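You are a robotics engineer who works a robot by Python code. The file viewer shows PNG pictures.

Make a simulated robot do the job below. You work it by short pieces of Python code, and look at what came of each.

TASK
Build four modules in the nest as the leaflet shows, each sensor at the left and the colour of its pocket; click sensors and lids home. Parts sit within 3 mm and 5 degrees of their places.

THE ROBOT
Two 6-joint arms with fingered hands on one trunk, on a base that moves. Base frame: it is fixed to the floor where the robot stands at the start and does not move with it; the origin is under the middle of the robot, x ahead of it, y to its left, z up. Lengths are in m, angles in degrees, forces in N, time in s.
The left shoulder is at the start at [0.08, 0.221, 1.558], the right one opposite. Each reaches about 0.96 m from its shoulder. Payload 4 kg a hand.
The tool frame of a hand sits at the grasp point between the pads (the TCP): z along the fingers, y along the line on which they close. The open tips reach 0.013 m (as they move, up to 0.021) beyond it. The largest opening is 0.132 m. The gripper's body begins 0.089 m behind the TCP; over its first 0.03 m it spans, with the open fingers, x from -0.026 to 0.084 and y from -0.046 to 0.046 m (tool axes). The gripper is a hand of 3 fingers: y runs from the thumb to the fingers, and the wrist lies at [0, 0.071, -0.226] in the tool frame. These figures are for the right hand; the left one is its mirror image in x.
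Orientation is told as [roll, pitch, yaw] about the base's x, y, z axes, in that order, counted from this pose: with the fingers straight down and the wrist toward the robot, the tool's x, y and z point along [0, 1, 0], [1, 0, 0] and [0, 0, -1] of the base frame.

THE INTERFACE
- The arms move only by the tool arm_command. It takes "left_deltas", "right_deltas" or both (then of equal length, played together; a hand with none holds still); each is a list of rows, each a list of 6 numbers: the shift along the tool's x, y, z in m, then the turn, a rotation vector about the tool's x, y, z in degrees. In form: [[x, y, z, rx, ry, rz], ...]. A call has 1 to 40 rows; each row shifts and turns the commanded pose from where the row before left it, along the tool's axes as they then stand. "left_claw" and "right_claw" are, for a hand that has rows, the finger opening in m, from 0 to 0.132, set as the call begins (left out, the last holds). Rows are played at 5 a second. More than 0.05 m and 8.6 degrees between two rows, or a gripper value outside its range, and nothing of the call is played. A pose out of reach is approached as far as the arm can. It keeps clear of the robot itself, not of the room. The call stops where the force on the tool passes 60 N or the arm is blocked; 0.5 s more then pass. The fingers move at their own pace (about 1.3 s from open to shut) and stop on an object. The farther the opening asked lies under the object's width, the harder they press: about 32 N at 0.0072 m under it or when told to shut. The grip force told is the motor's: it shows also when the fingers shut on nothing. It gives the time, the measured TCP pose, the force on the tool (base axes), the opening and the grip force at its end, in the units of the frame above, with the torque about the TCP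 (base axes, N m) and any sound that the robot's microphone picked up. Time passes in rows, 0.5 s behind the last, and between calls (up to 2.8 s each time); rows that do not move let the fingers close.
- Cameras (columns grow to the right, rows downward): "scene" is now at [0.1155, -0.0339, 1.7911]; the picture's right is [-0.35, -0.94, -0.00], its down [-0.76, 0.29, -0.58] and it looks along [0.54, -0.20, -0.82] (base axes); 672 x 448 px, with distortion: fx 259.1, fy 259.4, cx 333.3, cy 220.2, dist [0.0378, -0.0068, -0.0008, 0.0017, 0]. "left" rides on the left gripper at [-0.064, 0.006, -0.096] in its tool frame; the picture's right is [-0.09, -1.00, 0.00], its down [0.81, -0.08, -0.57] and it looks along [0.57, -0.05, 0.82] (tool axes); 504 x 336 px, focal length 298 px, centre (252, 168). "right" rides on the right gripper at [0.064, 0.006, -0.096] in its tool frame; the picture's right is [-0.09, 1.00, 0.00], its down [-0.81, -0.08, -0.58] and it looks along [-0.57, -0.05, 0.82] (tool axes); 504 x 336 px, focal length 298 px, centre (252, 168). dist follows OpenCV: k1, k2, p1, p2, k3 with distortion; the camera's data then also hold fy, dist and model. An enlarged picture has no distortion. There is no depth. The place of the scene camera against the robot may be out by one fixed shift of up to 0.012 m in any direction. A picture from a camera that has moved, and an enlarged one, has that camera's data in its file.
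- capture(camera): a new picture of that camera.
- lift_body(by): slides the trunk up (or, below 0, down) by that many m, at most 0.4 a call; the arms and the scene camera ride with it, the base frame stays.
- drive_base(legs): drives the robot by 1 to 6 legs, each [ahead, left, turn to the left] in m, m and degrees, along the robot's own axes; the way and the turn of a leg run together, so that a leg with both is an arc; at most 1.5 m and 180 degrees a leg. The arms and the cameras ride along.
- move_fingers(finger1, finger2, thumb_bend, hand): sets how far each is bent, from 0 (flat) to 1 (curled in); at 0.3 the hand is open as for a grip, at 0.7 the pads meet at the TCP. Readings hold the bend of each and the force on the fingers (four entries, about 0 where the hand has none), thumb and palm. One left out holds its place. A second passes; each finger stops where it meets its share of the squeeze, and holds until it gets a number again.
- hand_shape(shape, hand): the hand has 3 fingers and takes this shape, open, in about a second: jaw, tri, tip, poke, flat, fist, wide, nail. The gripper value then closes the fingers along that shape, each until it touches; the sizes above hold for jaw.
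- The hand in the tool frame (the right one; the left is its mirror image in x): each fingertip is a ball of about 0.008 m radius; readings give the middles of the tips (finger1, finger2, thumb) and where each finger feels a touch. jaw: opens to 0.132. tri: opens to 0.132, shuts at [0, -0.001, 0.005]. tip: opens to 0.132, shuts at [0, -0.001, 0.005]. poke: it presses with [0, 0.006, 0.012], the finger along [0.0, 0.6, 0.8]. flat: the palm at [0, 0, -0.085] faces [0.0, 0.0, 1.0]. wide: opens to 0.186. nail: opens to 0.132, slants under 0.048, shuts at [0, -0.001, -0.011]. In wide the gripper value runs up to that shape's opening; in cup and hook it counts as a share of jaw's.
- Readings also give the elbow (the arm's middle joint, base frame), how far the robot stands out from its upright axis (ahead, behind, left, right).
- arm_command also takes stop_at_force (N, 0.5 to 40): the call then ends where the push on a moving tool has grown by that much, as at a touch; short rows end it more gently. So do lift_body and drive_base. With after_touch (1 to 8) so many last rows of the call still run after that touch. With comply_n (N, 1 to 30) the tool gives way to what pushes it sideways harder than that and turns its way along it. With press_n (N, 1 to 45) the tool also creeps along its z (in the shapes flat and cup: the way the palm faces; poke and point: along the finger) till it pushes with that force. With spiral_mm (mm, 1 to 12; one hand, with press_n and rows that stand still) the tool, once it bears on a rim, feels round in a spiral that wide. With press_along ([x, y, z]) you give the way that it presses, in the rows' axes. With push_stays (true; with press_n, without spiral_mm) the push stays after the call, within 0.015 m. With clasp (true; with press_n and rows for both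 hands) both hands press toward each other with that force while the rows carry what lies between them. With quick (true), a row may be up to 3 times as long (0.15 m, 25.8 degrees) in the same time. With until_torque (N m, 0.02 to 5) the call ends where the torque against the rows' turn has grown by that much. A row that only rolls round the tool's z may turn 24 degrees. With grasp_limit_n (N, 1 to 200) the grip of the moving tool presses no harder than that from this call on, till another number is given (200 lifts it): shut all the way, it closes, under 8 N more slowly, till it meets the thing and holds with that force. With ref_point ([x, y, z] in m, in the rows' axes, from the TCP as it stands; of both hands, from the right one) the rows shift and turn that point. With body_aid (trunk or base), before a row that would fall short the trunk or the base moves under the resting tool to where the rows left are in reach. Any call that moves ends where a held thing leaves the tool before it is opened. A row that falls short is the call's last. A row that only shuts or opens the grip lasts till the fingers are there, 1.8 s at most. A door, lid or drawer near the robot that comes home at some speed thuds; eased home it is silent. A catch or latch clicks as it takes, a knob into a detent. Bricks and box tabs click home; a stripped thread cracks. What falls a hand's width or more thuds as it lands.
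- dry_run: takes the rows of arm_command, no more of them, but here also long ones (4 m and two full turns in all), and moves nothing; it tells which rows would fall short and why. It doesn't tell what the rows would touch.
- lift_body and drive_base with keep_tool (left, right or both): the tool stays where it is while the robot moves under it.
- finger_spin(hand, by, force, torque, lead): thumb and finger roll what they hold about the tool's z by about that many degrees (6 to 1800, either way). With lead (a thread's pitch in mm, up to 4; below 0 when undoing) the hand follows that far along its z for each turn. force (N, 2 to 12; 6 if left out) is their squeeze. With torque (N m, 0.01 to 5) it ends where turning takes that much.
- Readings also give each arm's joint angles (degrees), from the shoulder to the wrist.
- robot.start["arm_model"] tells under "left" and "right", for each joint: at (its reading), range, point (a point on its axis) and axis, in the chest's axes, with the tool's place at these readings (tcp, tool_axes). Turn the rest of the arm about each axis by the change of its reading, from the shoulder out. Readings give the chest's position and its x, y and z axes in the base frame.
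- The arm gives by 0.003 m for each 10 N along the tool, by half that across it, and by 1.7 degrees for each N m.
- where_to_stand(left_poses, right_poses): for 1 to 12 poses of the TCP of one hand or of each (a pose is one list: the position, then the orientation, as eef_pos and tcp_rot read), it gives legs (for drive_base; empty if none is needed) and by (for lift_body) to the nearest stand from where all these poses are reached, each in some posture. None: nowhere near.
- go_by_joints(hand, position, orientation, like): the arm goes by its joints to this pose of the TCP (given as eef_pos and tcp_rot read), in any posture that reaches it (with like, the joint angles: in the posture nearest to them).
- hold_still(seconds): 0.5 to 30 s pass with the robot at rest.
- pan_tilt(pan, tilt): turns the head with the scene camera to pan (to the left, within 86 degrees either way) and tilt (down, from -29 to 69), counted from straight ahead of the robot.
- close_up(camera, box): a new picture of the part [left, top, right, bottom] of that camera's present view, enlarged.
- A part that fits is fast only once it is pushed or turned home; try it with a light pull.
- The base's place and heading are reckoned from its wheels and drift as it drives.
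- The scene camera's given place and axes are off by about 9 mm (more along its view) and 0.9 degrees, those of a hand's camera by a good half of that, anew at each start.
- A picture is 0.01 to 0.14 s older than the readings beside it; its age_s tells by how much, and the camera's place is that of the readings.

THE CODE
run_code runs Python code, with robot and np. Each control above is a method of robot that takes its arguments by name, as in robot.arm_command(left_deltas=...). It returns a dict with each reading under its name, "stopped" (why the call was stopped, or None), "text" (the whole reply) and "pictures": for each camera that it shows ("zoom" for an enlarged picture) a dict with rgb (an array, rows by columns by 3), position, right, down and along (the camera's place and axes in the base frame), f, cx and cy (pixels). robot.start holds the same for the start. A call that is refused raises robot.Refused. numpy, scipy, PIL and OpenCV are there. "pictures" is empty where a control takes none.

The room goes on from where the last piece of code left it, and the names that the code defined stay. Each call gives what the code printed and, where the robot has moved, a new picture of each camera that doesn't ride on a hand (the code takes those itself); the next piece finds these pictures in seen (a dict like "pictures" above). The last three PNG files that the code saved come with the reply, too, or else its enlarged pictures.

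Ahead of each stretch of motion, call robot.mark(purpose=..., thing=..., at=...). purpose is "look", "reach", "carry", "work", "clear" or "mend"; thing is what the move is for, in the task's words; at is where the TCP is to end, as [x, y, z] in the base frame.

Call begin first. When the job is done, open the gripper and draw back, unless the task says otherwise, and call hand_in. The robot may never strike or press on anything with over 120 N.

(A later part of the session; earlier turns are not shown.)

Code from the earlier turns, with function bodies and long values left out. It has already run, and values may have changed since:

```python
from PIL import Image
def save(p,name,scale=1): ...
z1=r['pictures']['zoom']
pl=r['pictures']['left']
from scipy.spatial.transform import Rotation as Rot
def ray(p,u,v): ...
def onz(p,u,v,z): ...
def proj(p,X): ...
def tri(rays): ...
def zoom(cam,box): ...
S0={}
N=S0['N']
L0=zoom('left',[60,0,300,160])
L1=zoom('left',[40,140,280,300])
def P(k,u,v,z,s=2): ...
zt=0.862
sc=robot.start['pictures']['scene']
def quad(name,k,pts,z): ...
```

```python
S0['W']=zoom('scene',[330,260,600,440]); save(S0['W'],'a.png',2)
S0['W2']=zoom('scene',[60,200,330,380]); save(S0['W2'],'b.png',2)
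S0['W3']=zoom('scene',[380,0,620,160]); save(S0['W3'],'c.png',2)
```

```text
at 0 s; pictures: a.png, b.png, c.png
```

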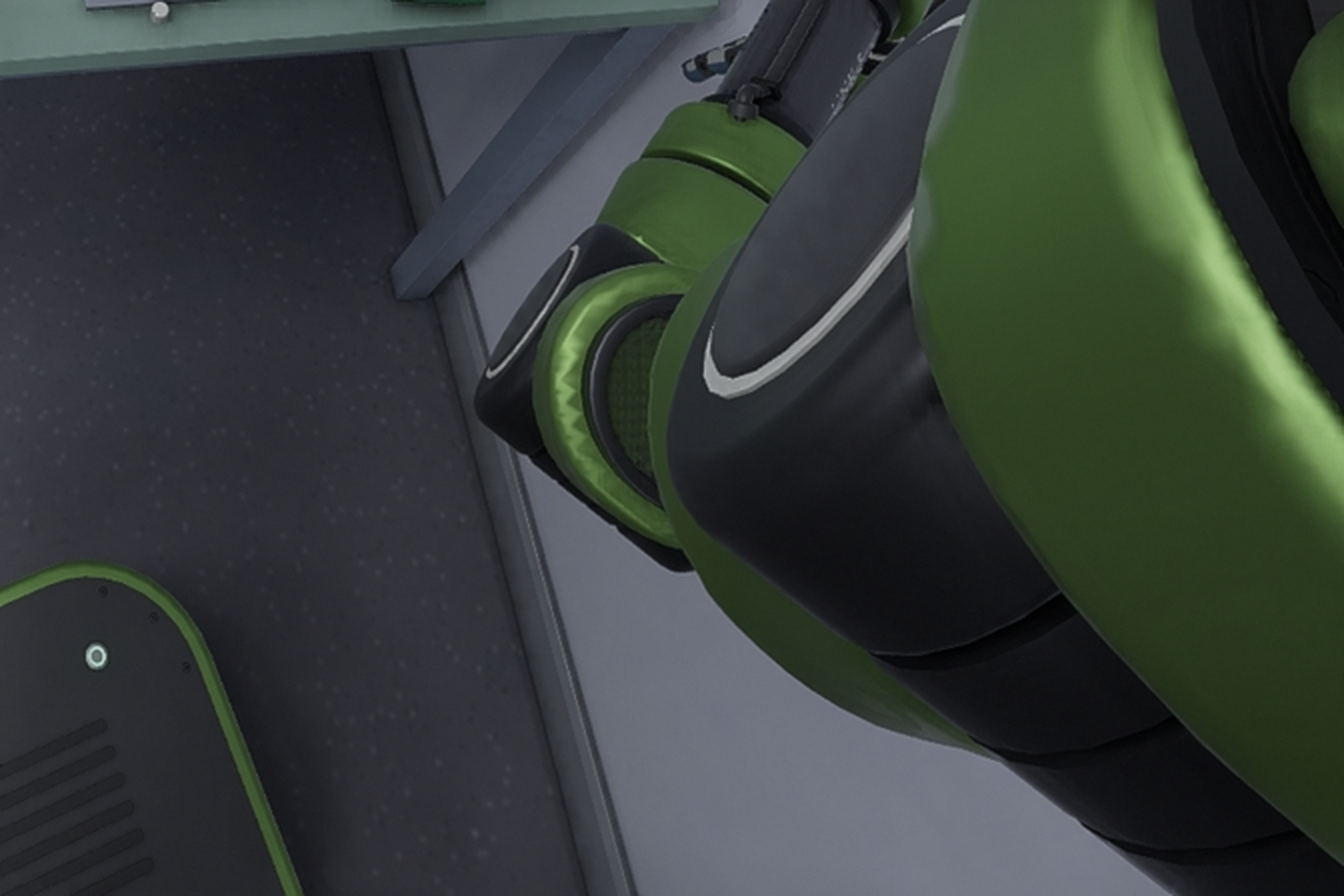

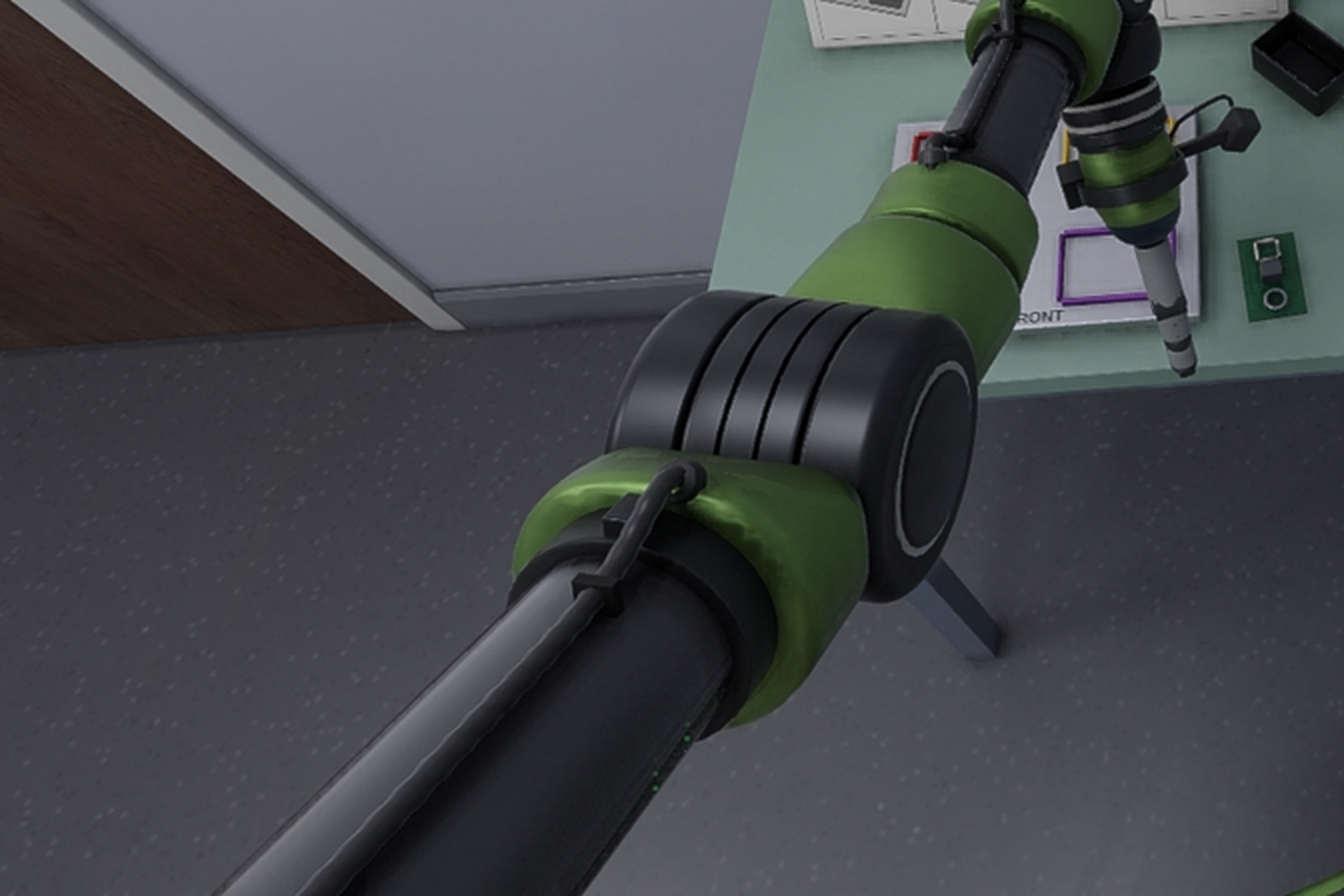

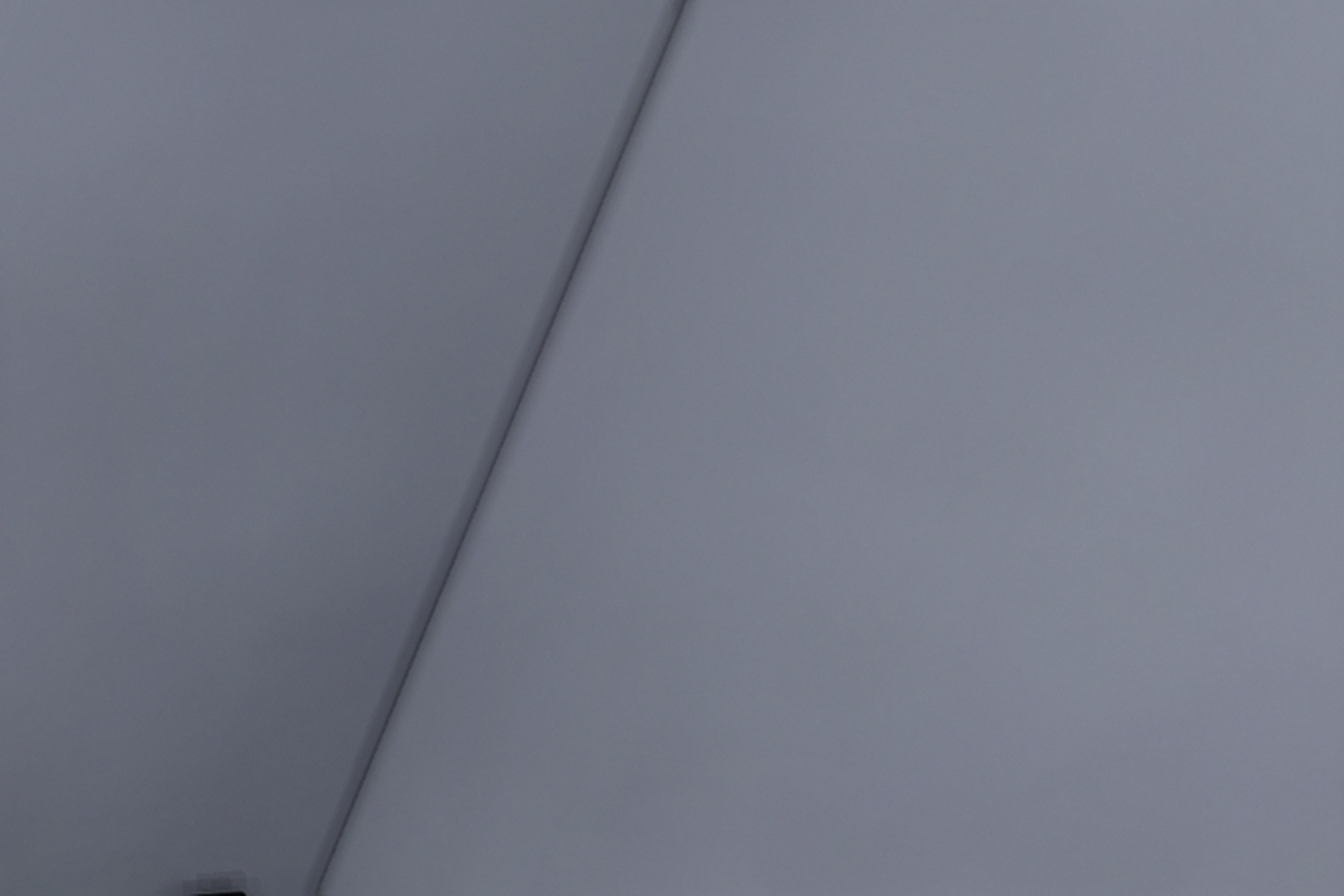

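```python
th0=np.radians(-16.2)
O0=P('D',1278,818,zt)
def toT(p): 
    d=np.asarray(p)-O0; return np.array([d[0]*np.cos(th0)+d[1]*np.sin(th0),-d[0]*np.sin(th0)+d[1]*np.cos(th0),p[2]])
for n,q in [('skirt foot',P('W',370,55,0)),('skirt foot',P('W',586,896,0)),('skirt top',P('W',405,50,0.1)),('skirt top',P('W',636,896,0.1)),('leg',P('W',398,298,0)),('leg',P('W',430,296,0)),
            ('back foot',P('W2',466,330,0)),('back foot',P('W2',660,316,0)),('backtop',P('W2',436,291,0.1)),('leg L',P('W2',965,659,0)),('leg L',P('W2',995,657,0)),('BR',P('B',897,162,zt)),('corner',P('B',902,178,zt-0.05)),('c4',P('B',1147,771,zt+.016))]:
    print(n,q,toT(q))
# wall corner: vertical plane
for q in [(688,0),(318,893)]:
    o,d=ray(S0['W3'],q[0]/2,q[1]/2); print('corner az',np.degrees(np.arctan2(d[1],d[0])), [toT(o+d*t/np.hypot(d[0],d[1])) for t in (1.1,1.15,1.2)])
for z in (0.2,0.25,0.3): print('base',onz(sc,345,373,z),onz(sc,280,405,z),onz(sc,392,447,z))

AM=robot.start['arm_model']
JI=[0,1,3,4,5,6]
def fk(hand,q7,full=False):
    m=AM[hand]; R=np.eye(3); t=np.zeros(3); pts=[];axs=[]
    for i in range(7):
        a=np.array(m['axis'][i]); p=np.array(m['point'][i])
        pts.append(R@p+t)
        if np.linalg.norm(a)<.5: axs.append(np.zeros(3)); continue
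        a=a/np.linalg.norm(a); axs.append(R@a)
        Ri=Rot.from_rotvec(a*np.radians(q7[i]-m['at'][i])).as_matrix()
        t=R@(p-Ri@p)+t; R=R@Ri
    Rt=R@np.array(m['tool_axes']).T; pt=R@np.array(m['tcp'])+t
    return (pt,Rt,np.array(pts),np.array(axs)) if full else (pt,Rt)
R0=np.array([[0,1,0],[1,0,0],[0,0,-1.]]).T
def rpy2R(rpy): return Rot.from_euler('xyz',rpy,degrees=True).as_matrix()@R0
def R2rpy(R): return Rot.from_matrix(R@R0.T).as_euler('xyz',degrees=True)
def ik(hand,p,R,q0,it=60):
    q=np.array(q0,float)
    for k in range(it):
        pt,Rt,pts,axs=fk(hand,q,True)
        e=np.r_[p-pt,0.3*Rot.from_matrix(R@Rt.T).as_rotvec()]
        if np.linalg.norm(e)<1e-5: break
        J=np.array([np.r_[np.cross(axs[i],pt-pts[i]),0.3*axs[i]] for i in JI]).T
        dq=np.linalg.solve(J.T@J+1e-5*np.eye(6),J.T@e)
        s=min(1,0.4/np.abs(dq).max())
        q[JI]+=np.degrees(dq*s)
    return q,np.linalg.norm(e)
def margin(hand,q):
    rg=np.array(AM[hand]['range']); m=np.minimum(q-rg[:,0],rg[:,1]-q)[JI]; return m.min(),JI[int(m.argmin())]
for h in ('left','right'):
    pt,Rt,pts,axs=fk(h,AM[h]['at'],True)
    print(h,pt,R2rpy(Rt),[np.linalg.norm(pts[3]-pts[1]),np.linalg.norm(pts[5]-pts[3])],Rt.T@(pts[5]-pt),Rt.T@axs[6])
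```

```text
skirt foot [ 0.6994 -0.7924  0.    ] [0.3512 0.009  0.    ]
skirt foot [-0.2217 -0.5322  0.    ] [-0.606   0.0018  0.    ]
skirt top [ 0.6562 -0.7992  0.1   ] [ 0.3116 -0.0097  0.1   ]
skirt top [-0.2205 -0.5508  0.1   ] [-0.5996 -0.0156  0.1   ]
leg [ 0.3817 -0.6557  0.    ] [0.008  0.0516 0.    ]
leg [ 0.369  -0.6965  0.    ] [0.0071 0.0089 0.    ]
back foot [1.379  0.9037 0.    ] [0.5306 1.8273 0.    ]
back foot [1.2999 0.6304 0.    ] [0.5308 1.5428 0.    ]
backtop [1.3896 0.8925 0.1   ] [0.5439 1.8195 0.1   ]
leg L [0.6526 0.2954 0.    ] [0.0027 1.0405 0.    ]
leg L [0.6412 0.2587 0.    ] [0.0021 1.0021 0.    ]
BR [ 0.8736 -0.8492  0.862 ] [0.5343 0.003  0.862 ]
corner [ 0.9067 -0.8902  0.812 ] [ 0.5775 -0.0271  0.812 ]
c4 [ 0.6097 -0.7601  0.878 ] [0.256 0.015 0.878]
corner az -47.45760787124329 [array([0.5192, 0.0037, 1.525 ]), array([ 0.5619, -0.0223,  1.513 ]), array([ 0.6047, -0.0482,  1.5009])]
corner az -47.29534412479487 [array([0.5208, 0.0063, 0.9019]), array([ 0.5636, -0.0195,  0.8615]), array([ 0.6064, -0.0453,  0.8211])]
base [ 0.2259 -0.1396  0.2   ] [0.2161 0.2125 0.2   ] [-0.1144 -0.2311  0.2   ]
base [ 0.2224 -0.1363  0.25  ] [0.2129 0.2047 0.25  ] [-0.1072 -0.2249  0.25  ]
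base [ 0.219  -0.1329  0.3   ] [0.2098 0.197  0.3   ] [-0.1    -0.2187  0.3   ]
left [ 0.5587 -0.0635 -0.569 ] [-0.126  -0.2177 -0.0227] [np.float64(0.3768965905921676), np.float64(0.3440471479317914)] [-0.0001  0.0707 -0.2256] [-0.      0.6428 -0.766 ]
right [ 0.2244 -0.6163 -0.6136] [-0.149  -0.2177  0.0003] [np.float64(0.3768791450849993), np.float64(0.3441272729674299)] [-0.0001  0.0708 -0.2256] [ 0.0001 -0.6428  0.766 ]
at 0 s; pictures: none, as the robot has not moved
```

```python
def Rz(a): return Rot.from_euler('z',a,degrees=True).as_matrix()
def toolR(yaw,tx=0,ty=0):
    # yaw about vertical, then tilt about tool y (ty) and tool x (tx)
    return Rz(yaw)@R0@Rot.from_euler('y',ty,degrees=True).as_matrix()@Rot.from_euler('x',tx,degrees=True).as_matrix()
def ik_an(hand,p,R):
    # seed from geometry, then refine
    m=AM[hand]; sh=np.array(m['point'][1]); w=p+R@np.array([0,0.0707,-0.2256]); d=w-sh
    D=np.linalg.norm(d)
    if D>0.719: return None,D
    az=np.degrees(np.arctan2(d[1],d[0]))
    yaw=R2rpy(R)[2]; rel=(yaw-az+180)%360-180
    if hand=='right': q0=[-az,40,0,45,-0.4*rel*(1-abs(rel)/180)*2,-90,-rel]
    else: q0=[az,40,0,45,0.4*rel*(1-abs(rel)/180)*2,-90,rel]
    q,e=ik(hand,p,R,q0)
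    return (q if e<1e-3 else None),D
def test(stand,poses,hand='right',verbose=False):
    ur,vr,hd,zc=stand; worst=1e9; out=[]
    for n,u,v,z,yaw,ty in poses:
        p=Rz(-hd)@np.array([u-ur,v-vr,z-zc]); R=Rz(-hd)@toolR(yaw,0,ty)
        q,D=ik_an(hand,p,R)
        mg=(-100*(D-0.719)-10,3) if q is None else margin(hand,q)
        if verbose: print(n,None if q is None else np.round(q),round(D,3),mg)
        worst=min(worst,mg[0])
    return worst
z0=0.875
poses=[]
for n,u,v in [('blue',.09,.84),('red',.18,.84),('pur',.09,.72),('yel',.18,.72)]:
    for yaw in (0,90,180): poses.append((n+str(yaw),u,v,0.9,yaw,0))
    poses.append((n+'0h',u,v,0.98,0,0))
poses+=[('H1',.265,.559,.89,43,0),('H1w',.265,.559,.89,133,0),('H2',.468,.324,.89,55,0),('H2w',.468,.324,.89,145,0),('H3',.387,.208,.89,90,0),('H4',.505,.106,.89,93,-12),('L1',.491,.504,z0,109,-10),('L3',.47,.21,z0,90,0),('L4',.089,.07,z0,10,0),('B3',.203,.096,.89,0,0),('B4',.04,.217,.88,-7,0),('B1',.068,.598,.88,-85,0),('c4',.256,.015,z0,0,-15),('c3',.43,.145,z0,90,0),('red',.062,.364,z0,40,0),('B4h',.04,.217,.98,-7,0)]
test((-0.22,0.62,0,1.5),poses,verbose=True)
print(R2rpy(toolR(90,0,-12)),toolR(90,0,-12)[:,2])
```

```text
blue0 [ -55.   25.    0.   63.   34. -110.   61.] 0.652 (np.float64(5.43765212790224), 5)
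blue90 [ -65.   31.    0.   54.  -18. -120.  -29.] 0.674 (np.float64(-5.385898653370873), 5)
blue180 [ -70.   13.    0.   80.  -38.  -80. -108.] 0.599 (np.float64(35.382423733286544), 5)
blue0h [ -55.   25.    0.   77.   38. -121.   70.] 0.61 (np.float64(-5.589203968135976), 5)
red0 [ -48.   38.    0.   41.   30. -106.   49.] 0.699 (np.float64(9.19377606687911), 5)
red90 [ -58.   43.    0.   32.  -21. -109.  -33.] 0.71 (np.float64(6.180397876807376), 5)
red180 [ -60.   20.    0.   70.  -36.  -72. -114.] 0.63 (np.float64(43.35073017207925), 5)
red0h [ -48.   35.    0.   60.   34. -119.   58.] 0.659 (np.float64(-4.453954354017412), 5)
pur0 [ -46.    9.    0.   85.   33. -120.   57.] 0.578 (np.float64(-5.159527344575636), 5)
pur90 [ -59.   11.    0.   83.  -24. -127.  -40.] 0.589 (np.float64(-12.058805648695454), 5)
pur180 [ -63.   -4.    0.  100.  -36.  -78. -115.] 0.518 (np.float64(36.60018518093469), 5)
pur0h [ -46.   10.    0.   98.   38. -131.   66.] 0.53 (np.float64(-15.869637517927089), 5)
yel0 [ -39.   20.    0.   70.   28. -120.   47.] 0.63 (np.float64(-5.244592526727828), 5)
yel90 [ -50.   20.    0.   70.  -28. -120.  -47.] 0.63 (np.float64(-5.003005457641223), 5)
yel180 [ -52.    4.    0.   92.  -32.  -71. -125.] 0.553 (np.float64(43.62670331878452), 5)
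yel0h [ -39.   20.    0.   83.   33. -132.   55.] 0.586 (np.float64(-16.71796412545686), 5)
H1 [ -24.   20.    0.   69.  -15. -126.  -24.] 0.634 (np.float64(-11.268960808305778), 5)
H1w [ -30.    5.    0.   88.  -39.  -85. -102.] 0.567 (np.float64(30.217713298655852), 5)
H2 None 0.758 (np.float64(-13.871625911539422), 3)
H2w [   4.   30.    0.   53.  -26.  -50. -138.] 0.676 (np.float64(33.94218779975134), 6)
H3 [ 13.  28.   0.  57. -40. -77. -96.] 0.667 (np.float64(37.60029989998992), 5)
H4 None 0.75 (np.float64(-13.052561866230995), 3)
L1 None 0.719 (np.float64(-10.033573241218033), 3)
L3 None 0.743 (np.float64(-12.356120286478735), 3)
L4 [  47.    9.    0.   81.  -35. -111.  -63.] 0.595 (np.float64(4.024404469918508), 5)
B3 [  36.   22.    0.   65.  -26. -119.  -42.] 0.645 (np.float64(-4.021865005904829), 5)
B4 [  37.  -10.    0.  103.  -24. -127.  -39.] 0.508 (np.float64(-11.619179905166433), 5)
B1 [-30. -20.   0. 111.  37. -75. 111.] 0.468 (np.float64(35.768794685684625), 3)
c4 [  35.   37.    0.   37.  -33. -101.  -28.] 0.704 (np.float64(13.834238800750242), 5)
c3 None 0.724 (np.float64(-10.479702956008321), 3)
red [  -2.  -19.    0.  109.  -28. -121.  -46.] 0.477 (np.float64(-6.1945606735667695), 5)
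B4h [  37.   -8.    0.  118.  -31. -142.  -50.] 0.435 (np.float64(-26.6093616320764), 5)
[-12.   0.  90.] [ 0.2079 -0.     -0.9781]
at 0 s; pictures: none, as the robot has not moved
```

```python
Lc=zoom('left',[330,0,504,200]); save(Lc,'a.png',2)
for z in (0.2,0.25,0.3):
    print('col',onz(pl,935/2,185/2,z),'estop',onz(pl,787/2,174/2,z),onz(sc,293,415,z),'edge',onz(pl,735/2,150/2,z))
print(tri([ray(pl,787/2,174/2),ray(sc,293.5,415)]))
def fromT(u,v,z): return np.array([O0[0]+u*np.cos(th0)-v*np.sin(th0),O0[1]+u*np.sin(th0)+v*np.cos(th0),z])
def poseT(u,v,z,yaw,ty=0,tx=0): 
    return [float(x) for x in list(fromT(u,v,z))+list(R2rpy(toolR(yaw+np.degrees(th0),tx,ty)))]
try:
    r=robot.where_to_stand(right_poses=[poseT(.09,.84,.89,180),poseT(.18,.86,.89,180),poseT(.09,.70,.89,180),poseT(.09,.70,.95,180),poseT(.265,.559,.89,133),poseT(.505,.106,.89,93,-12),poseT(.04,.217,.88,-7),poseT(.203,.096,.89,0)])
    print(r['text'])
except Exception as e: print(e)
```

```text
col [-0.124   0.1471  0.2   ] estop [0.109  0.1509 0.2   ] [0.1557 0.1627 0.2   ] edge [0.1992 0.1224 0.2   ]
col [-0.0847  0.1314  0.25  ] estop [0.1351 0.135  0.25  ] [0.1544 0.1565 0.25  ] edge [0.2201 0.1081 0.25  ]
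col [-0.0453  0.1157  0.3   ] estop [0.1612 0.119  0.3   ] [0.1531 0.1504 0.3   ] edge [0.2411 0.0938 0.3   ]
(array([0.1489, 0.1403, 0.2702]), [np.float64(0.012154305669518525), np.float64(0.01215430566951855)])
legs: [[0.375, 0.0, 0.0], [0.0, 0.0, 15.0]]
by: -0.1
at 0 s; pictures: scene, a.png
```

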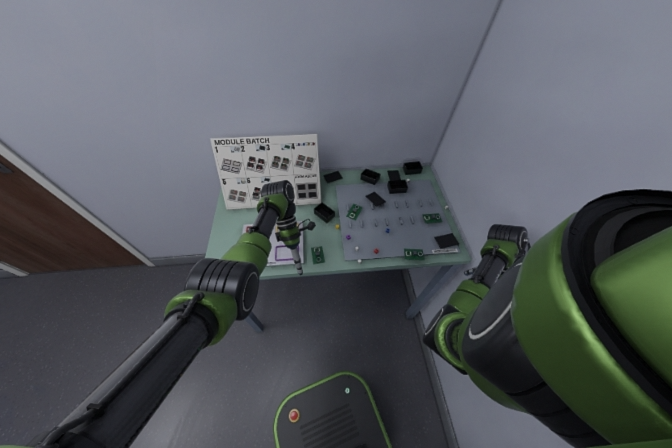

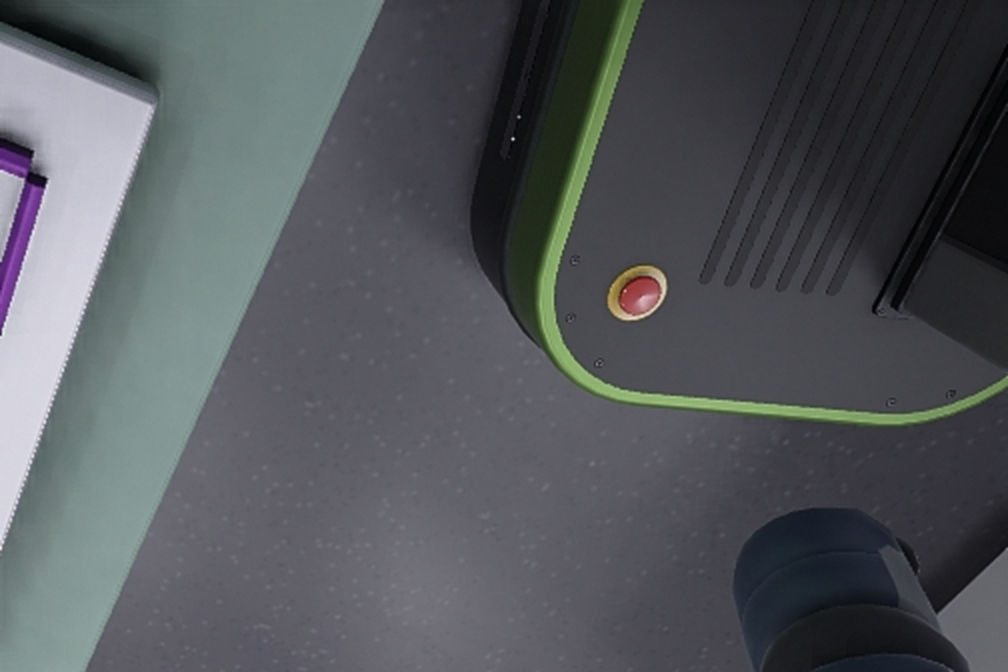

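```python
def evalpose(stand,u,v,z,yaw,ty=0,tx=0,hand='right'):
    ur,vr,hd,zc=stand
    p=Rz(-hd)@np.array([u-ur,v-vr,z-zc]); R=Rz(-hd)@toolR(yaw,tx,ty)
    q,D=ik_an(hand,p,R)
    if q is None: return -10-100*max(0,D-.719),None
    return margin(hand,q)[0],q
def stand_from_sh(us,vs,hd,zc):
    c=np.array([us,vs,0])-Rz(hd)@np.array([0.0763,-0.218,0]); return (c[0],c[1],hd,zc)
pk={'blue':(.09,.84),'red':(.18,.84),'pur':(.09,.72),'yel':(.18,.72)}
req=[]
for n,(u,v) in pk.items():
    for yaw in (0,180):
        req.append((n+str(yaw),u,v+.022,0.895,yaw,0)); req.append((n+str(yaw)+'h',u,v-.022,0.95,yaw,0))
req+=[('red90',.18,.84,.90,90,-15),('red90h',.18,.84,.95,90,-15)]
req+=[('H1w',.265,.559,.89,133,0),('H2w',.468,.324,.885,145,0),('H3',.387,.208,.89,90,0),('H3_0',.387,.208,.89,0,0),('H4',.505,.106,.885,93,-15),('L1',.491,.504,z0,109,-10),('L3',.47,.21,z0,90,0),('L4',.089,.07,z0,10,0),('L4_',.089,.07,z0,100,0),('B3',.203,.096,.89,0,0),('B3h',.203,.096,.95,0,0),('B4',.04,.217,.88,-7,0),('B4h',.04,.217,.95,-7,0),('B1',.068,.598,.88,-85,0),('B1_',.068,.598,.88,95,0),('c4',.256,.015,z0,0,15),('c3',.43,.145,z0,100,0),('red',.062,.364,z0,90,0),('blue',.155,.3,z0,90,0),('pur',.135,.468,z0,130,0),('c2',.021,.438,z0,130,0)]
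for cand in [(-0.10,0.47,16,1.575),(-0.04,0.45,25,1.57),(0.0,0.45,30,1.56),(-0.05,0.42,20,1.53)]:
    st=stand_from_sh(*cand); print(cand,np.round(st,3))
    print('  ',' '.join(f"{r[0]}:{evalpose(st,*r[1:])[0]:.0f}" for r in req))
print(toolR(0,0,15)[:,2])
```

```text
(-0.1, 0.47, 16, 1.575) [-0.233  0.659 16.     1.575]
   blue0:14 blue0h:2 blue180:42 blue180h:35 red0:16 red0h:1 red180:50 red180h:43 pur0:5 pur0h:-6 pur180:45 pur180h:37 yel0:3 yel0h:-9 yel180:54 yel180h:44 red90:8 red90h:-0 H1w:43 H2w:32 H3:40 H3_0:-15 H4:-16 L1:-10 L3:-15 L4:22 L4_:19 B3:16 B3h:4 B4:6 B4h:-4 B1:38 B1_:7 c4:-20 c3:-13 red:36 blue:47 pur:41 c2:24
(-0.04, 0.45, 25, 1.57) [-0.201  0.615 25.     1.57 ]
   blue0:17 blue0h:6 blue180:36 blue180h:28 red0:15 red0h:2 red180:44 red180h:37 pur0:9 pur0h:-1 pur180:37 pur180h:32 yel0:4 yel0h:-7 yel180:47 yel180h:40 red90:4 red90h:-5 H1w:37 H2w:28 H3:47 H3_0:15 H4:-11 L1:49 L3:26 L4:20 L4_:8 B3:10 B3h:0 B4:9 B4h:-1 B1:32 B1_:1 c4:-16 c3:40 red:27 blue:42 pur:33 c2:20
(0.0, 0.45, 30, 1.56) [-0.175  0.601 30.     1.56 ]
   blue0:17 blue0h:7 blue180:31 blue180h:23 red0:14 red0h:2 red180:39 red180h:32 pur0:11 pur0h:1 pur180:31 pur180h:25 yel0:4 yel0h:-6 yel180:41 yel180h:36 red90:-1 red90h:-9 H1w:34 H2w:25 H3:45 H3_0:4 H4:41 L1:44 L3:49 L4:10 L4_:-3 B3:9 B3h:-0 B4:11 B4h:3 B1:27 B1_:-3 c4:-14 c3:48 red:21 blue:37 pur:28 c2:10
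(-0.05, 0.42, 20, 1.53) [-0.196  0.599 20.     1.53 ]
   blue0:13 blue0h:2 blue180:32 blue180h:24 red0:12 red0h:-1 red180:40 red180h:32 pur0:4 pur0h:-6 pur180:32 pur180h:27 yel0:0 yel0h:-11 yel180:41 yel180h:35 red90:-1 red90h:-9 H1w:30 H2w:29 H3:39 H3_0:1 H4:39 L1:42 L3:44 L4:14 L4_:11 B3:1 B3h:-8 B4:1 B4h:-9 B1:33 B1_:-7 c4:-12 c3:54 red:26 blue:38 pur:34 c2:20
[ 0.      0.2588 -0.9659]
at 0 s; pictures: none, as the robot has not moved
```

```python
from scipy.spatial.transform import Slerp
from scipy.interpolate import PchipInterpolator
ST=dict(robot.start)
LOG=[]
def upd(r,show=True,hand='right'):
    global ST
    for k,v in r.items():
        if k!='pictures': ST[k]=v
    LOG.append({k:v for k,v in r.items() if k!='pictures'})
    if show:
        h=hand
        print('t',r.get('time_s'),'stopped',r.get('stopped'),'| pos',r.get(h+'_eef_pos'),'rot',r.get(h+'_tcp_rot'),'F',r.get(h+'_force'),'open',r.get(h+'_opening'),'grip',r.get(h+'_finger_force'),'q',r.get(h+'_joint angles'))
        known=set(robot.start.keys())
        ex={k:v for k,v in r.items() if k not in known}
        if ex: print('  extra',ex)
    return r
def cur(hand='right'): return np.array(ST[hand+'_eef_pos'],float),rpy2R(ST[hand+'_tcp_rot'])
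def chest(): return np.array(ST['chest position'],float),np.array(ST['chest axes'],float).T
def sample(p0,R0_,wps,step=0.04,ang=7.5,n=None,ease=True):
    # wps: list of (p,R); smooth curve through them, sampled into rows
    Ps=[p0]+[np.asarray(w[0],float) for w in wps]; Rs=[R0_]+[w[1] for w in wps]
    seg=[max(np.linalg.norm(Ps[i+1]-Ps[i])/step,np.degrees(Rot.from_matrix(Rs[i].T@Rs[i+1]).magnitude())/ang,1e-3) for i in range(len(wps))]
    s=np.r_[0,np.cumsum(seg)]
    fp=PchipInterpolator(s,np.array(Ps)); fr=Slerp(s,Rot.from_matrix(np.array(Rs)))
    ss=np.linspace(0,s[-1],600); PP=fp(ss); RR=fr(ss)
    c=np.maximum(np.linalg.norm(np.diff(PP,axis=0),axis=1)/step,np.degrees((RR[:-1].inv()*RR[1:]).magnitude())/ang); C=np.r_[0,np.cumsum(c+1e-9)]
    if n is None: n=max(1,int(np.ceil(C[-1]+(1.8 if ease and C[-1]>0.5 else 0))))
    w=np.ones(n)
    if ease and n>=5: w[0]=w[-1]=0.35; w[1]=w[-2]=0.75
    elif ease and n>=3: w[0]=w[-1]=0.5
    tt=np.interp(np.cumsum(w)/w.sum()*C[-1],C,ss); tt[-1]=s[-1]
    return [(fp(t),fr(t).as_matrix()) for t in tt]
def torows(p0,R0_,poses):
    rows=[];p,R=p0,R0_
    for q,Q in poses:
        rows.append([float(x) for x in np.r_[R.T@(q-p),np.degrees(Rot.from_matrix(R.T@Q).as_rotvec())]]); p,R=q,Q
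    return rows
def checkik(hand,poses,verbose=False,dz=0):
    c,A=chest(); c=c+[0,0,dz]; q=np.array(ST[hand+'_joint angles'],float); worst=(999,0,0)
    for i,(p,R) in enumerate(poses):
        q,e=ik(hand,A.T@(p-c),A.T@R,q); m,j=margin(hand,q)
        if e>1e-3: m=-99
        if verbose: print(i,np.round(p,3),np.round(R2rpy(R)),np.round(q),round(m,1))
        if m<worst[0]: worst=(round(m,1),j,i)
    return worst,np.round(q)
def plan(hand,wps,verbose=False,**k):
    p0,R_=cur(hand); poses=sample(p0,R_,wps,**k); rows=torows(p0,R_,poses)
    print(hand,'rows',len(rows),'ik',checkik(hand,poses,verbose))
    return rows
Lw=[([0.53,0.03,1.02],toolR(50)),([0.425,0.303,1.12],toolR(160))]
rl=plan('left',Lw,True)
rr=plan('right',[([0.27,-0.55,1.0],toolR(60))],n=len(rl))
print(robot.dry_run(left_deltas=rl,right_deltas=rr)['text'])
```

```text
0 [ 0.562 -0.061  0.989] [0. 0. 3.] [ -27.   45.    0.   33.   20. -113.   31.] 1.9
1 [ 0.559 -0.052  0.992] [0. 0. 8.] [ -26.   41.    0.   41.   23. -115.   37.] -0.3
2 [ 0.555 -0.039  0.996] [ 0.  0. 15.] [ -24.   37.    0.   49.   27. -117.   45.] -1.7
3 [ 0.55  -0.025  1.001] [ 0.  0. 22.] [ -22.   33.    0.   57.   30. -117.   52.] -2.1
4 [ 0.545 -0.012  1.006] [ 0.  0. 30.] [ -21.   30.    0.   63.   34. -117.   59.] -1.8
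5 [0.54  0.003 1.01 ] [ 0.  0. 37.] [ -19.   27.    0.   69.   36. -116.   66.] -0.9
6 [0.535 0.017 1.016] [ 0.  0. 44.] [ -17.   24.    0.   75.   38. -115.   72.] 0.3
7 [0.529 0.032 1.021] [ 0.  0. 51.] [ -15.   21.    0.   80.   40. -113.   78.] 1.8
8 [0.523 0.048 1.026] [ 0.  0. 58.] [ -13.   18.    0.   85.   41. -112.   84.] 3.5
9 [0.518 0.064 1.032] [ 0.  0. 66.] [ -11.   15.    0.   90.   42. -110.   90.] 5.3
10 [0.512 0.08  1.038] [ 0.  0. 73.] [  -9.   13.    0.   94.   42. -108.   95.] 7.2
11 [0.505 0.097 1.044] [ 0.  0. 80.] [  -7.   10.    0.   98.   42. -106.  100.] 9.1
12 [0.499 0.113 1.05 ] [ 0.  0. 87.] [  -5.    8.    0.  102.   41. -104.  105.] 11.0
13 [0.492 0.131 1.056] [ 0.  0. 94.] [  -3.    6.    0.  106.   41. -102.  110.] 12.9
14 [0.486 0.148 1.062] [  0.   0. 102.] [  -1.    4.    0.  110.   40. -100.  114.] 14.6
15 [0.479 0.166 1.069] [  0.   0. 109.] [  2.   2.   0. 113.  38. -99. 119.] 16.3
16 [0.472 0.184 1.076] [  0.   0. 116.] [  4.   0.   0. 116.  37. -97. 123.] 17.8
17 [0.465 0.203 1.082] [  0.   0. 123.] [  7.  -2.   0. 119.  35. -96. 127.] 19.2
18 [0.457 0.221 1.089] [  0.   0. 130.] [  9.  -3.   0. 122.  34. -95. 131.] 20.3
19 [0.45  0.241 1.097] [  0.   0. 138.] [ 12.  -4.   0. 125.  32. -94. 135.] 21.3
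20 [0.442 0.26  1.104] [  0.   0. 145.] [ 15.  -5.   0. 127.  29. -93. 139.] 20.0
21 [0.434 0.28  1.112] [  0.   0. 152.] [ 18.  -6.   0. 129.  27. -92. 143.] 17.9
22 [0.428 0.296 1.117] [  0.   0. 157.] [ 20.  -6.   0. 131.  26. -92. 146.] 16.4
23 [0.425 0.303 1.12 ] [  0.   0. 160.] [ 21.  -6.   0. 131.  25. -92. 147.] 15.8
left rows 24 ik ((np.float64(-2.1), 5, 3), array([ 21.,  -6.,   0., 131.,  25., -92., 147.]))
right rows 24 ik ((np.float64(6.4), 5, 0), array([  50.,   -4.,    0.,  108.,  -37.,  -88., -114.]))
left hand would fall short: row 3, 4, 5, 7 (row 3: joint 5 at its end (1 is at the shoulder); short by 0.017 m and 7.0 degrees; another posture of the arm reaches the last pose; with body_aid the robot looks for a place from which the rows are in reach)
left fingertips at the last pose, as now bent (base frame): [[0.357, 0.34, 1.114], [0.349, 0.317, 1.114], [0.493, 0.278, 1.116]]
right fingertips at the last pose, as now bent (base frame): [[0.295, -0.479, 0.997], [0.316, -0.491, 0.997], [0.231, -0.614, 0.998]]
at 0 s; pictures: scene
```

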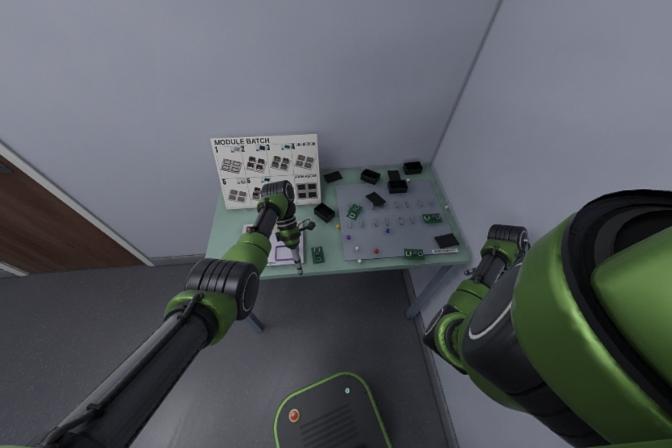

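```python
Lw=[([0.56,0.04,0.995],toolR(55)),([0.44,0.303,1.12],toolR(160))]
rl=plan('left',Lw,ang=8)
rr=plan('right',[([0.28,-0.53,1.0],toolR(60))],n=len(rl))
t=robot.dry_run(left_deltas=rl,right_deltas=rr)['text']; print(t)
if 'fall short' not in t:
    robot.mark(purpose='clear',thing='left hand off the nest, right hand away from the wall',at=[0.44,0.303,1.12])
    r=upd(robot.arm_command(left_deltas=rl,right_deltas=rr)); print(r['text'])
```

```text
left rows 22 ik ((np.float64(1.2), 5, 2), array([ 20.,  -4.,   0., 129.,  24., -92., 148.]))
right rows 22 ik ((np.float64(6.4), 5, 0), array([  47.,   -6.,    0.,  109.,  -38.,  -90., -111.]))
every row is in reach
left fingertips at the last pose, as now bent (base frame): [[0.372, 0.34, 1.114], [0.364, 0.318, 1.114], [0.508, 0.278, 1.116]]
right fingertips at the last pose, as now bent (base frame): [[0.305, -0.459, 0.996], [0.326, -0.471, 0.996], [0.241, -0.594, 0.997]]
t 5.7 stopped None | pos [0.2795, -0.5284, 1.0012] rot [0.3, 0.1, 60.1] F [0.5, 0.0, -0.4] open 0.1319 grip 0.1 q [46.5, -5.9, 0.0, 109.8, -38.1, -90.5, -111.6]
  extra {"left joints allow a turn about the tool's z of": [40.0, -20.0], "right joints allow a turn about the tool's z of": [40.0, -50.0]}
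time_s: 5.7
left_eef_pos: [0.4385, 0.3036, 1.1193]
left_tcp_rot: [0.1, -0.1, 159.7]
left_force: [0.5, 1.1, 0.2]
left_moment: [-0.01, 0.02, 0.01]
left_opening: 0.1319
left_finger_force: 0.2
left_shape: jaw
left_bend: [0.3, 0.3, 0.3]
left_finger forces: [0.1, 0.0, 0.1, 0.0, 0.0, 0.1]
left_fingertips: [[-0.0117, 0.0735, 0.0049], [0.0122, 0.0742, 0.0049], [-0.0002, -0.0753, 0.0032]]
left_joint angles: [20.4, -4.7, 0.0, 129.4, 24.9, -92.1, 147.7]
left_elbow: [0.0867, 0.2206, 1.1823]
right_eef_pos: [0.2795, -0.5284, 1.0012]
right_tcp_rot: [0.3, 0.1, 60.1]
right_force: [0.5, 0.0, -0.4]
right_moment: [0.02, 0.02, 0.01]
right_opening: 0.1319
right_finger_force: 0.1
right_shape: jaw
right_bend: [0.3, 0.3, 0.3]
right_finger forces: [0.0, 0.1, 0.0, 0.1, 0.0, 0.0]
right_fingertips: [[0.0116, 0.0742, 0.0053], [-0.0115, 0.074, 0.0049], [-0.0002, -0.0752, 0.0038]]
right_joint angles: [46.5, -5.9, 0.0, 109.8, -38.1, -90.5, -111.6]
right_elbow: [0.0795, -0.2195, 1.1828]
left joints allow a turn about the tool's z of: [40.0, -20.0]
right joints allow a turn about the tool's z of: [40.0, -50.0]
trunk travel left (down, up): [-0.811, 0.029]
robot x, y, heading: [0.0027, 0.0, -0.1]
stands out: [0.523, 0.29, 0.393, 0.608]
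chest position: [0.0025, -0.0007, 1.5589]
chest axes: [[1.0, 0.0, -0.0013], [0.0, 1.0, 0.0003], [0.0013, -0.0003, 1.0]]
head pan, tilt: [-20.8, 54.6]
at 6 s; pictures: scene
```

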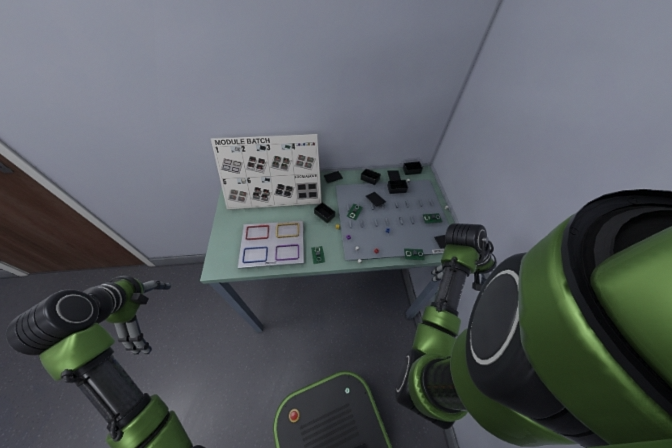

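```python
S1={}
S1['leaf']=zoom('scene',[245,170,325,212]); save(S1['leaf'],'a.png',2)
S1['N']=zoom('scene',[232,214,322,274]); save(S1['N'],'b.png',2)
for k,b in dict(A=[305,160,395,220],B=[370,155,460,215],C=[305,210,395,270],D=[385,205,475,265]).items(): S1[k]=zoom('scene',b)
S1['R']=robot.capture(camera='right')['pictures']['right']; save(S1['R'],'c.png',2)
S1['L']=robot.capture(camera='left')['pictures']['left']
```

```text
at 6 s; pictures: a.png, b.png, c.png
```

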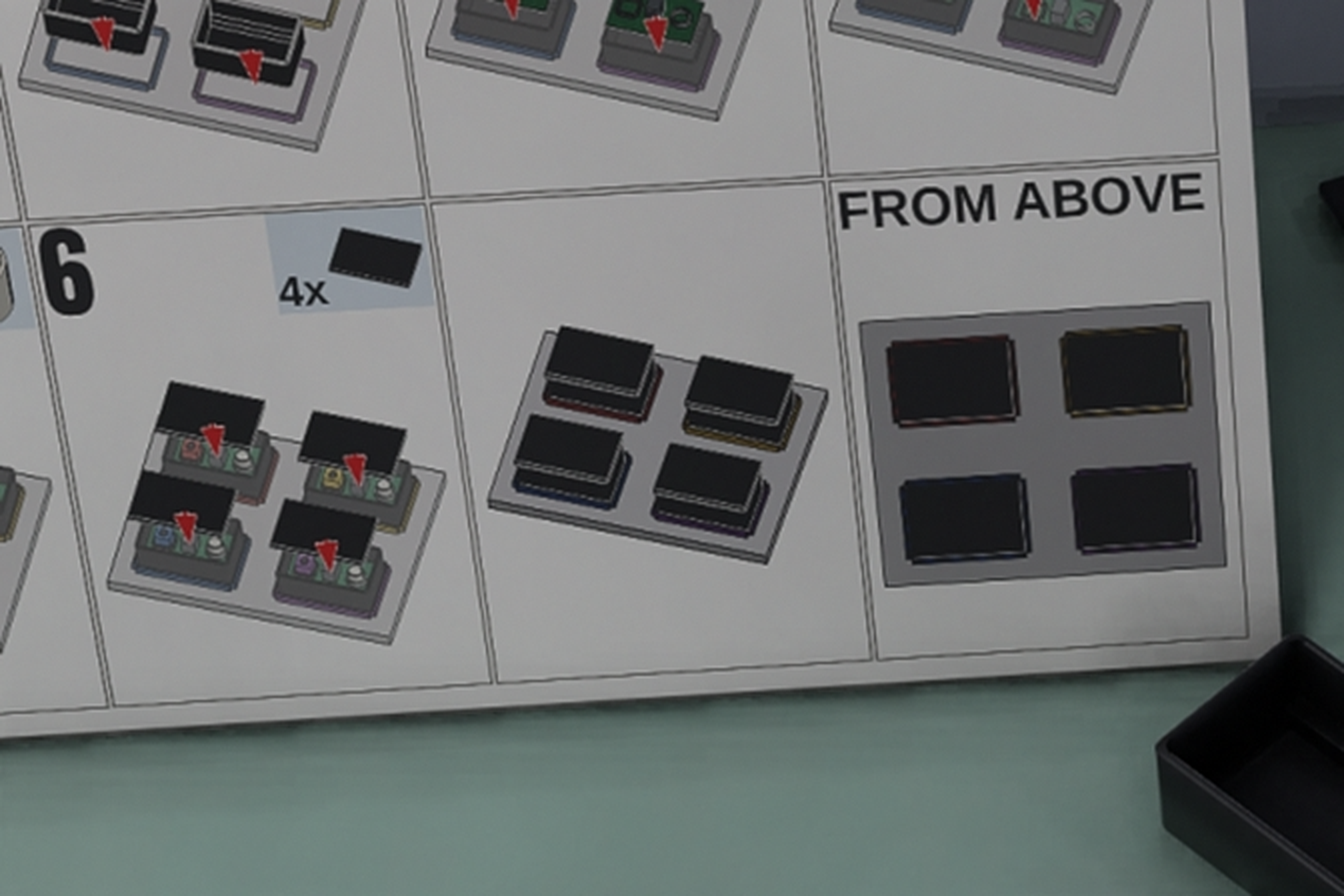

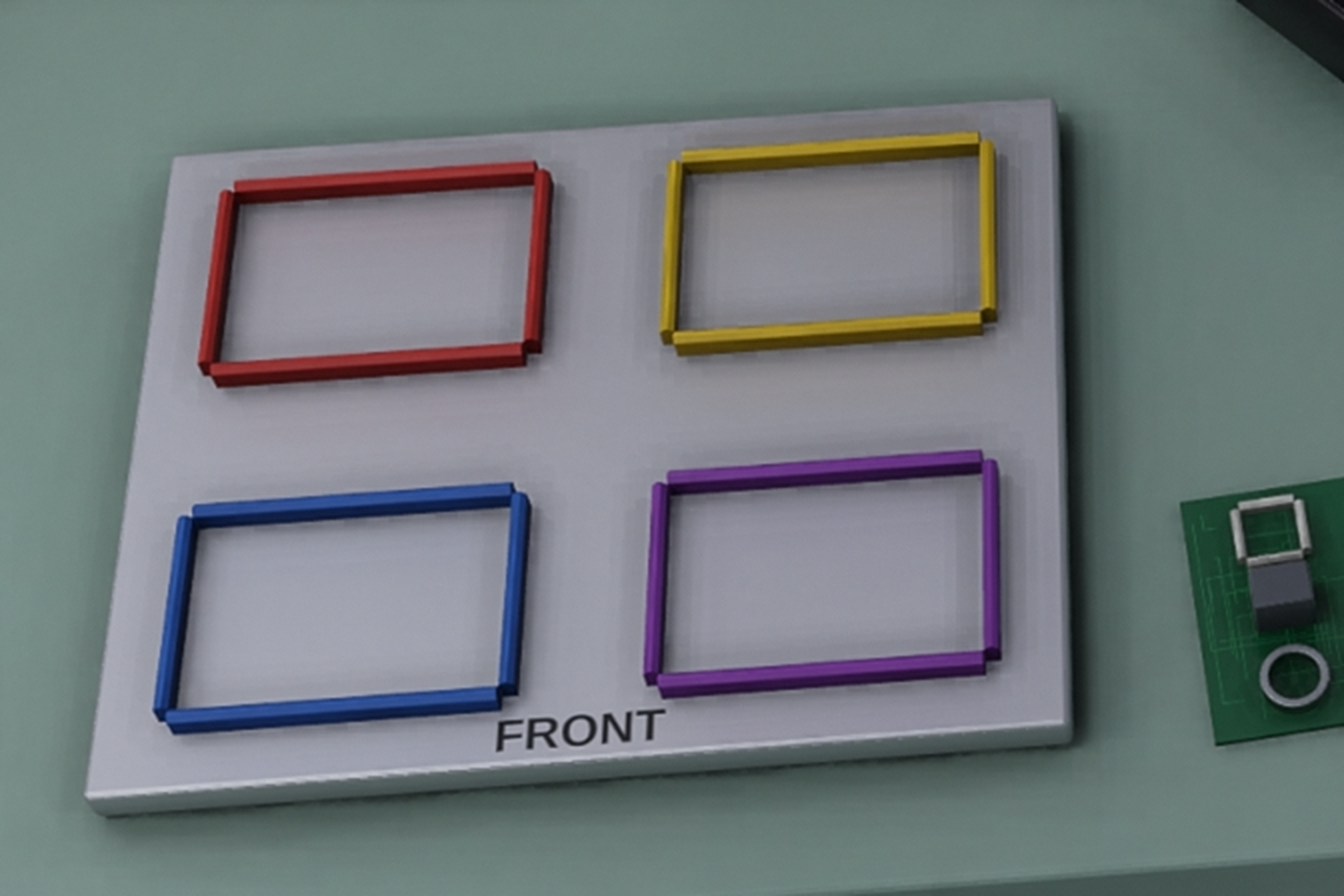

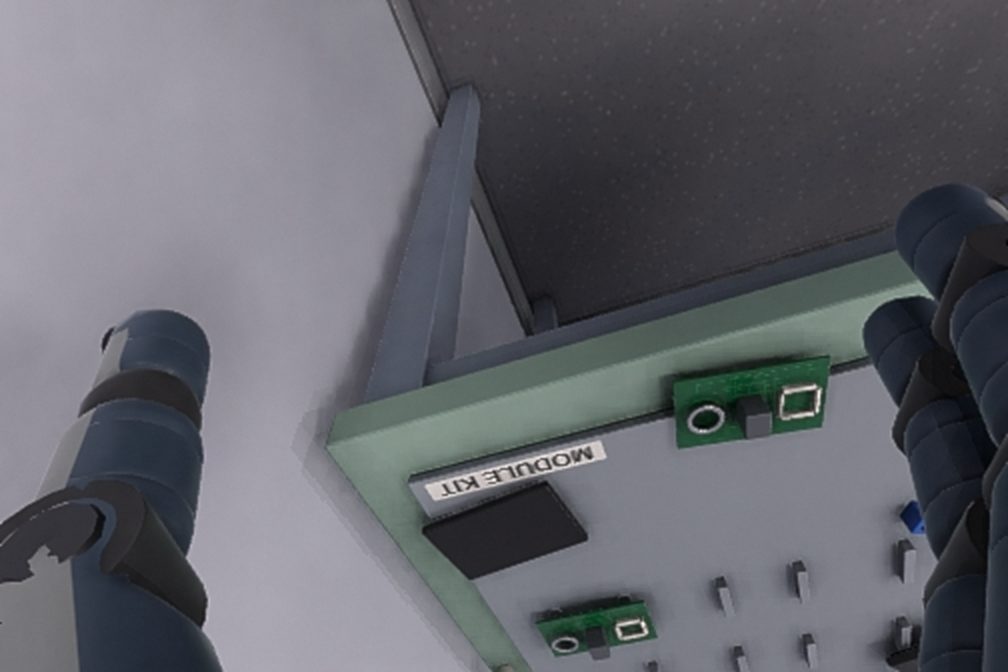

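```python
def save180(p,name,scale=2,gamma=1.0):
    a=np.asarray(p['rgb']).astype(float)/255
    a=(a**gamma*255).astype(np.uint8)
    im=Image.fromarray(a[::-1,::-1]); im=im.resize((int(im.width*scale),int(im.height*scale)),Image.LANCZOS); im.save(name)
S1['RB4']=zoom('right',[325,165,425,232]); save180(S1['RB4'],'a.png')
S1['RL4']=zoom('right',[200,220,305,290]); save180(S1['RL4'],'b.png',gamma=0.6)
S1['RB3']=zoom('right',[255,280,339,336]); save180(S1['RB3'],'c.png')
```

```text
at 6 s; pictures: a.png, b.png, c.png
```

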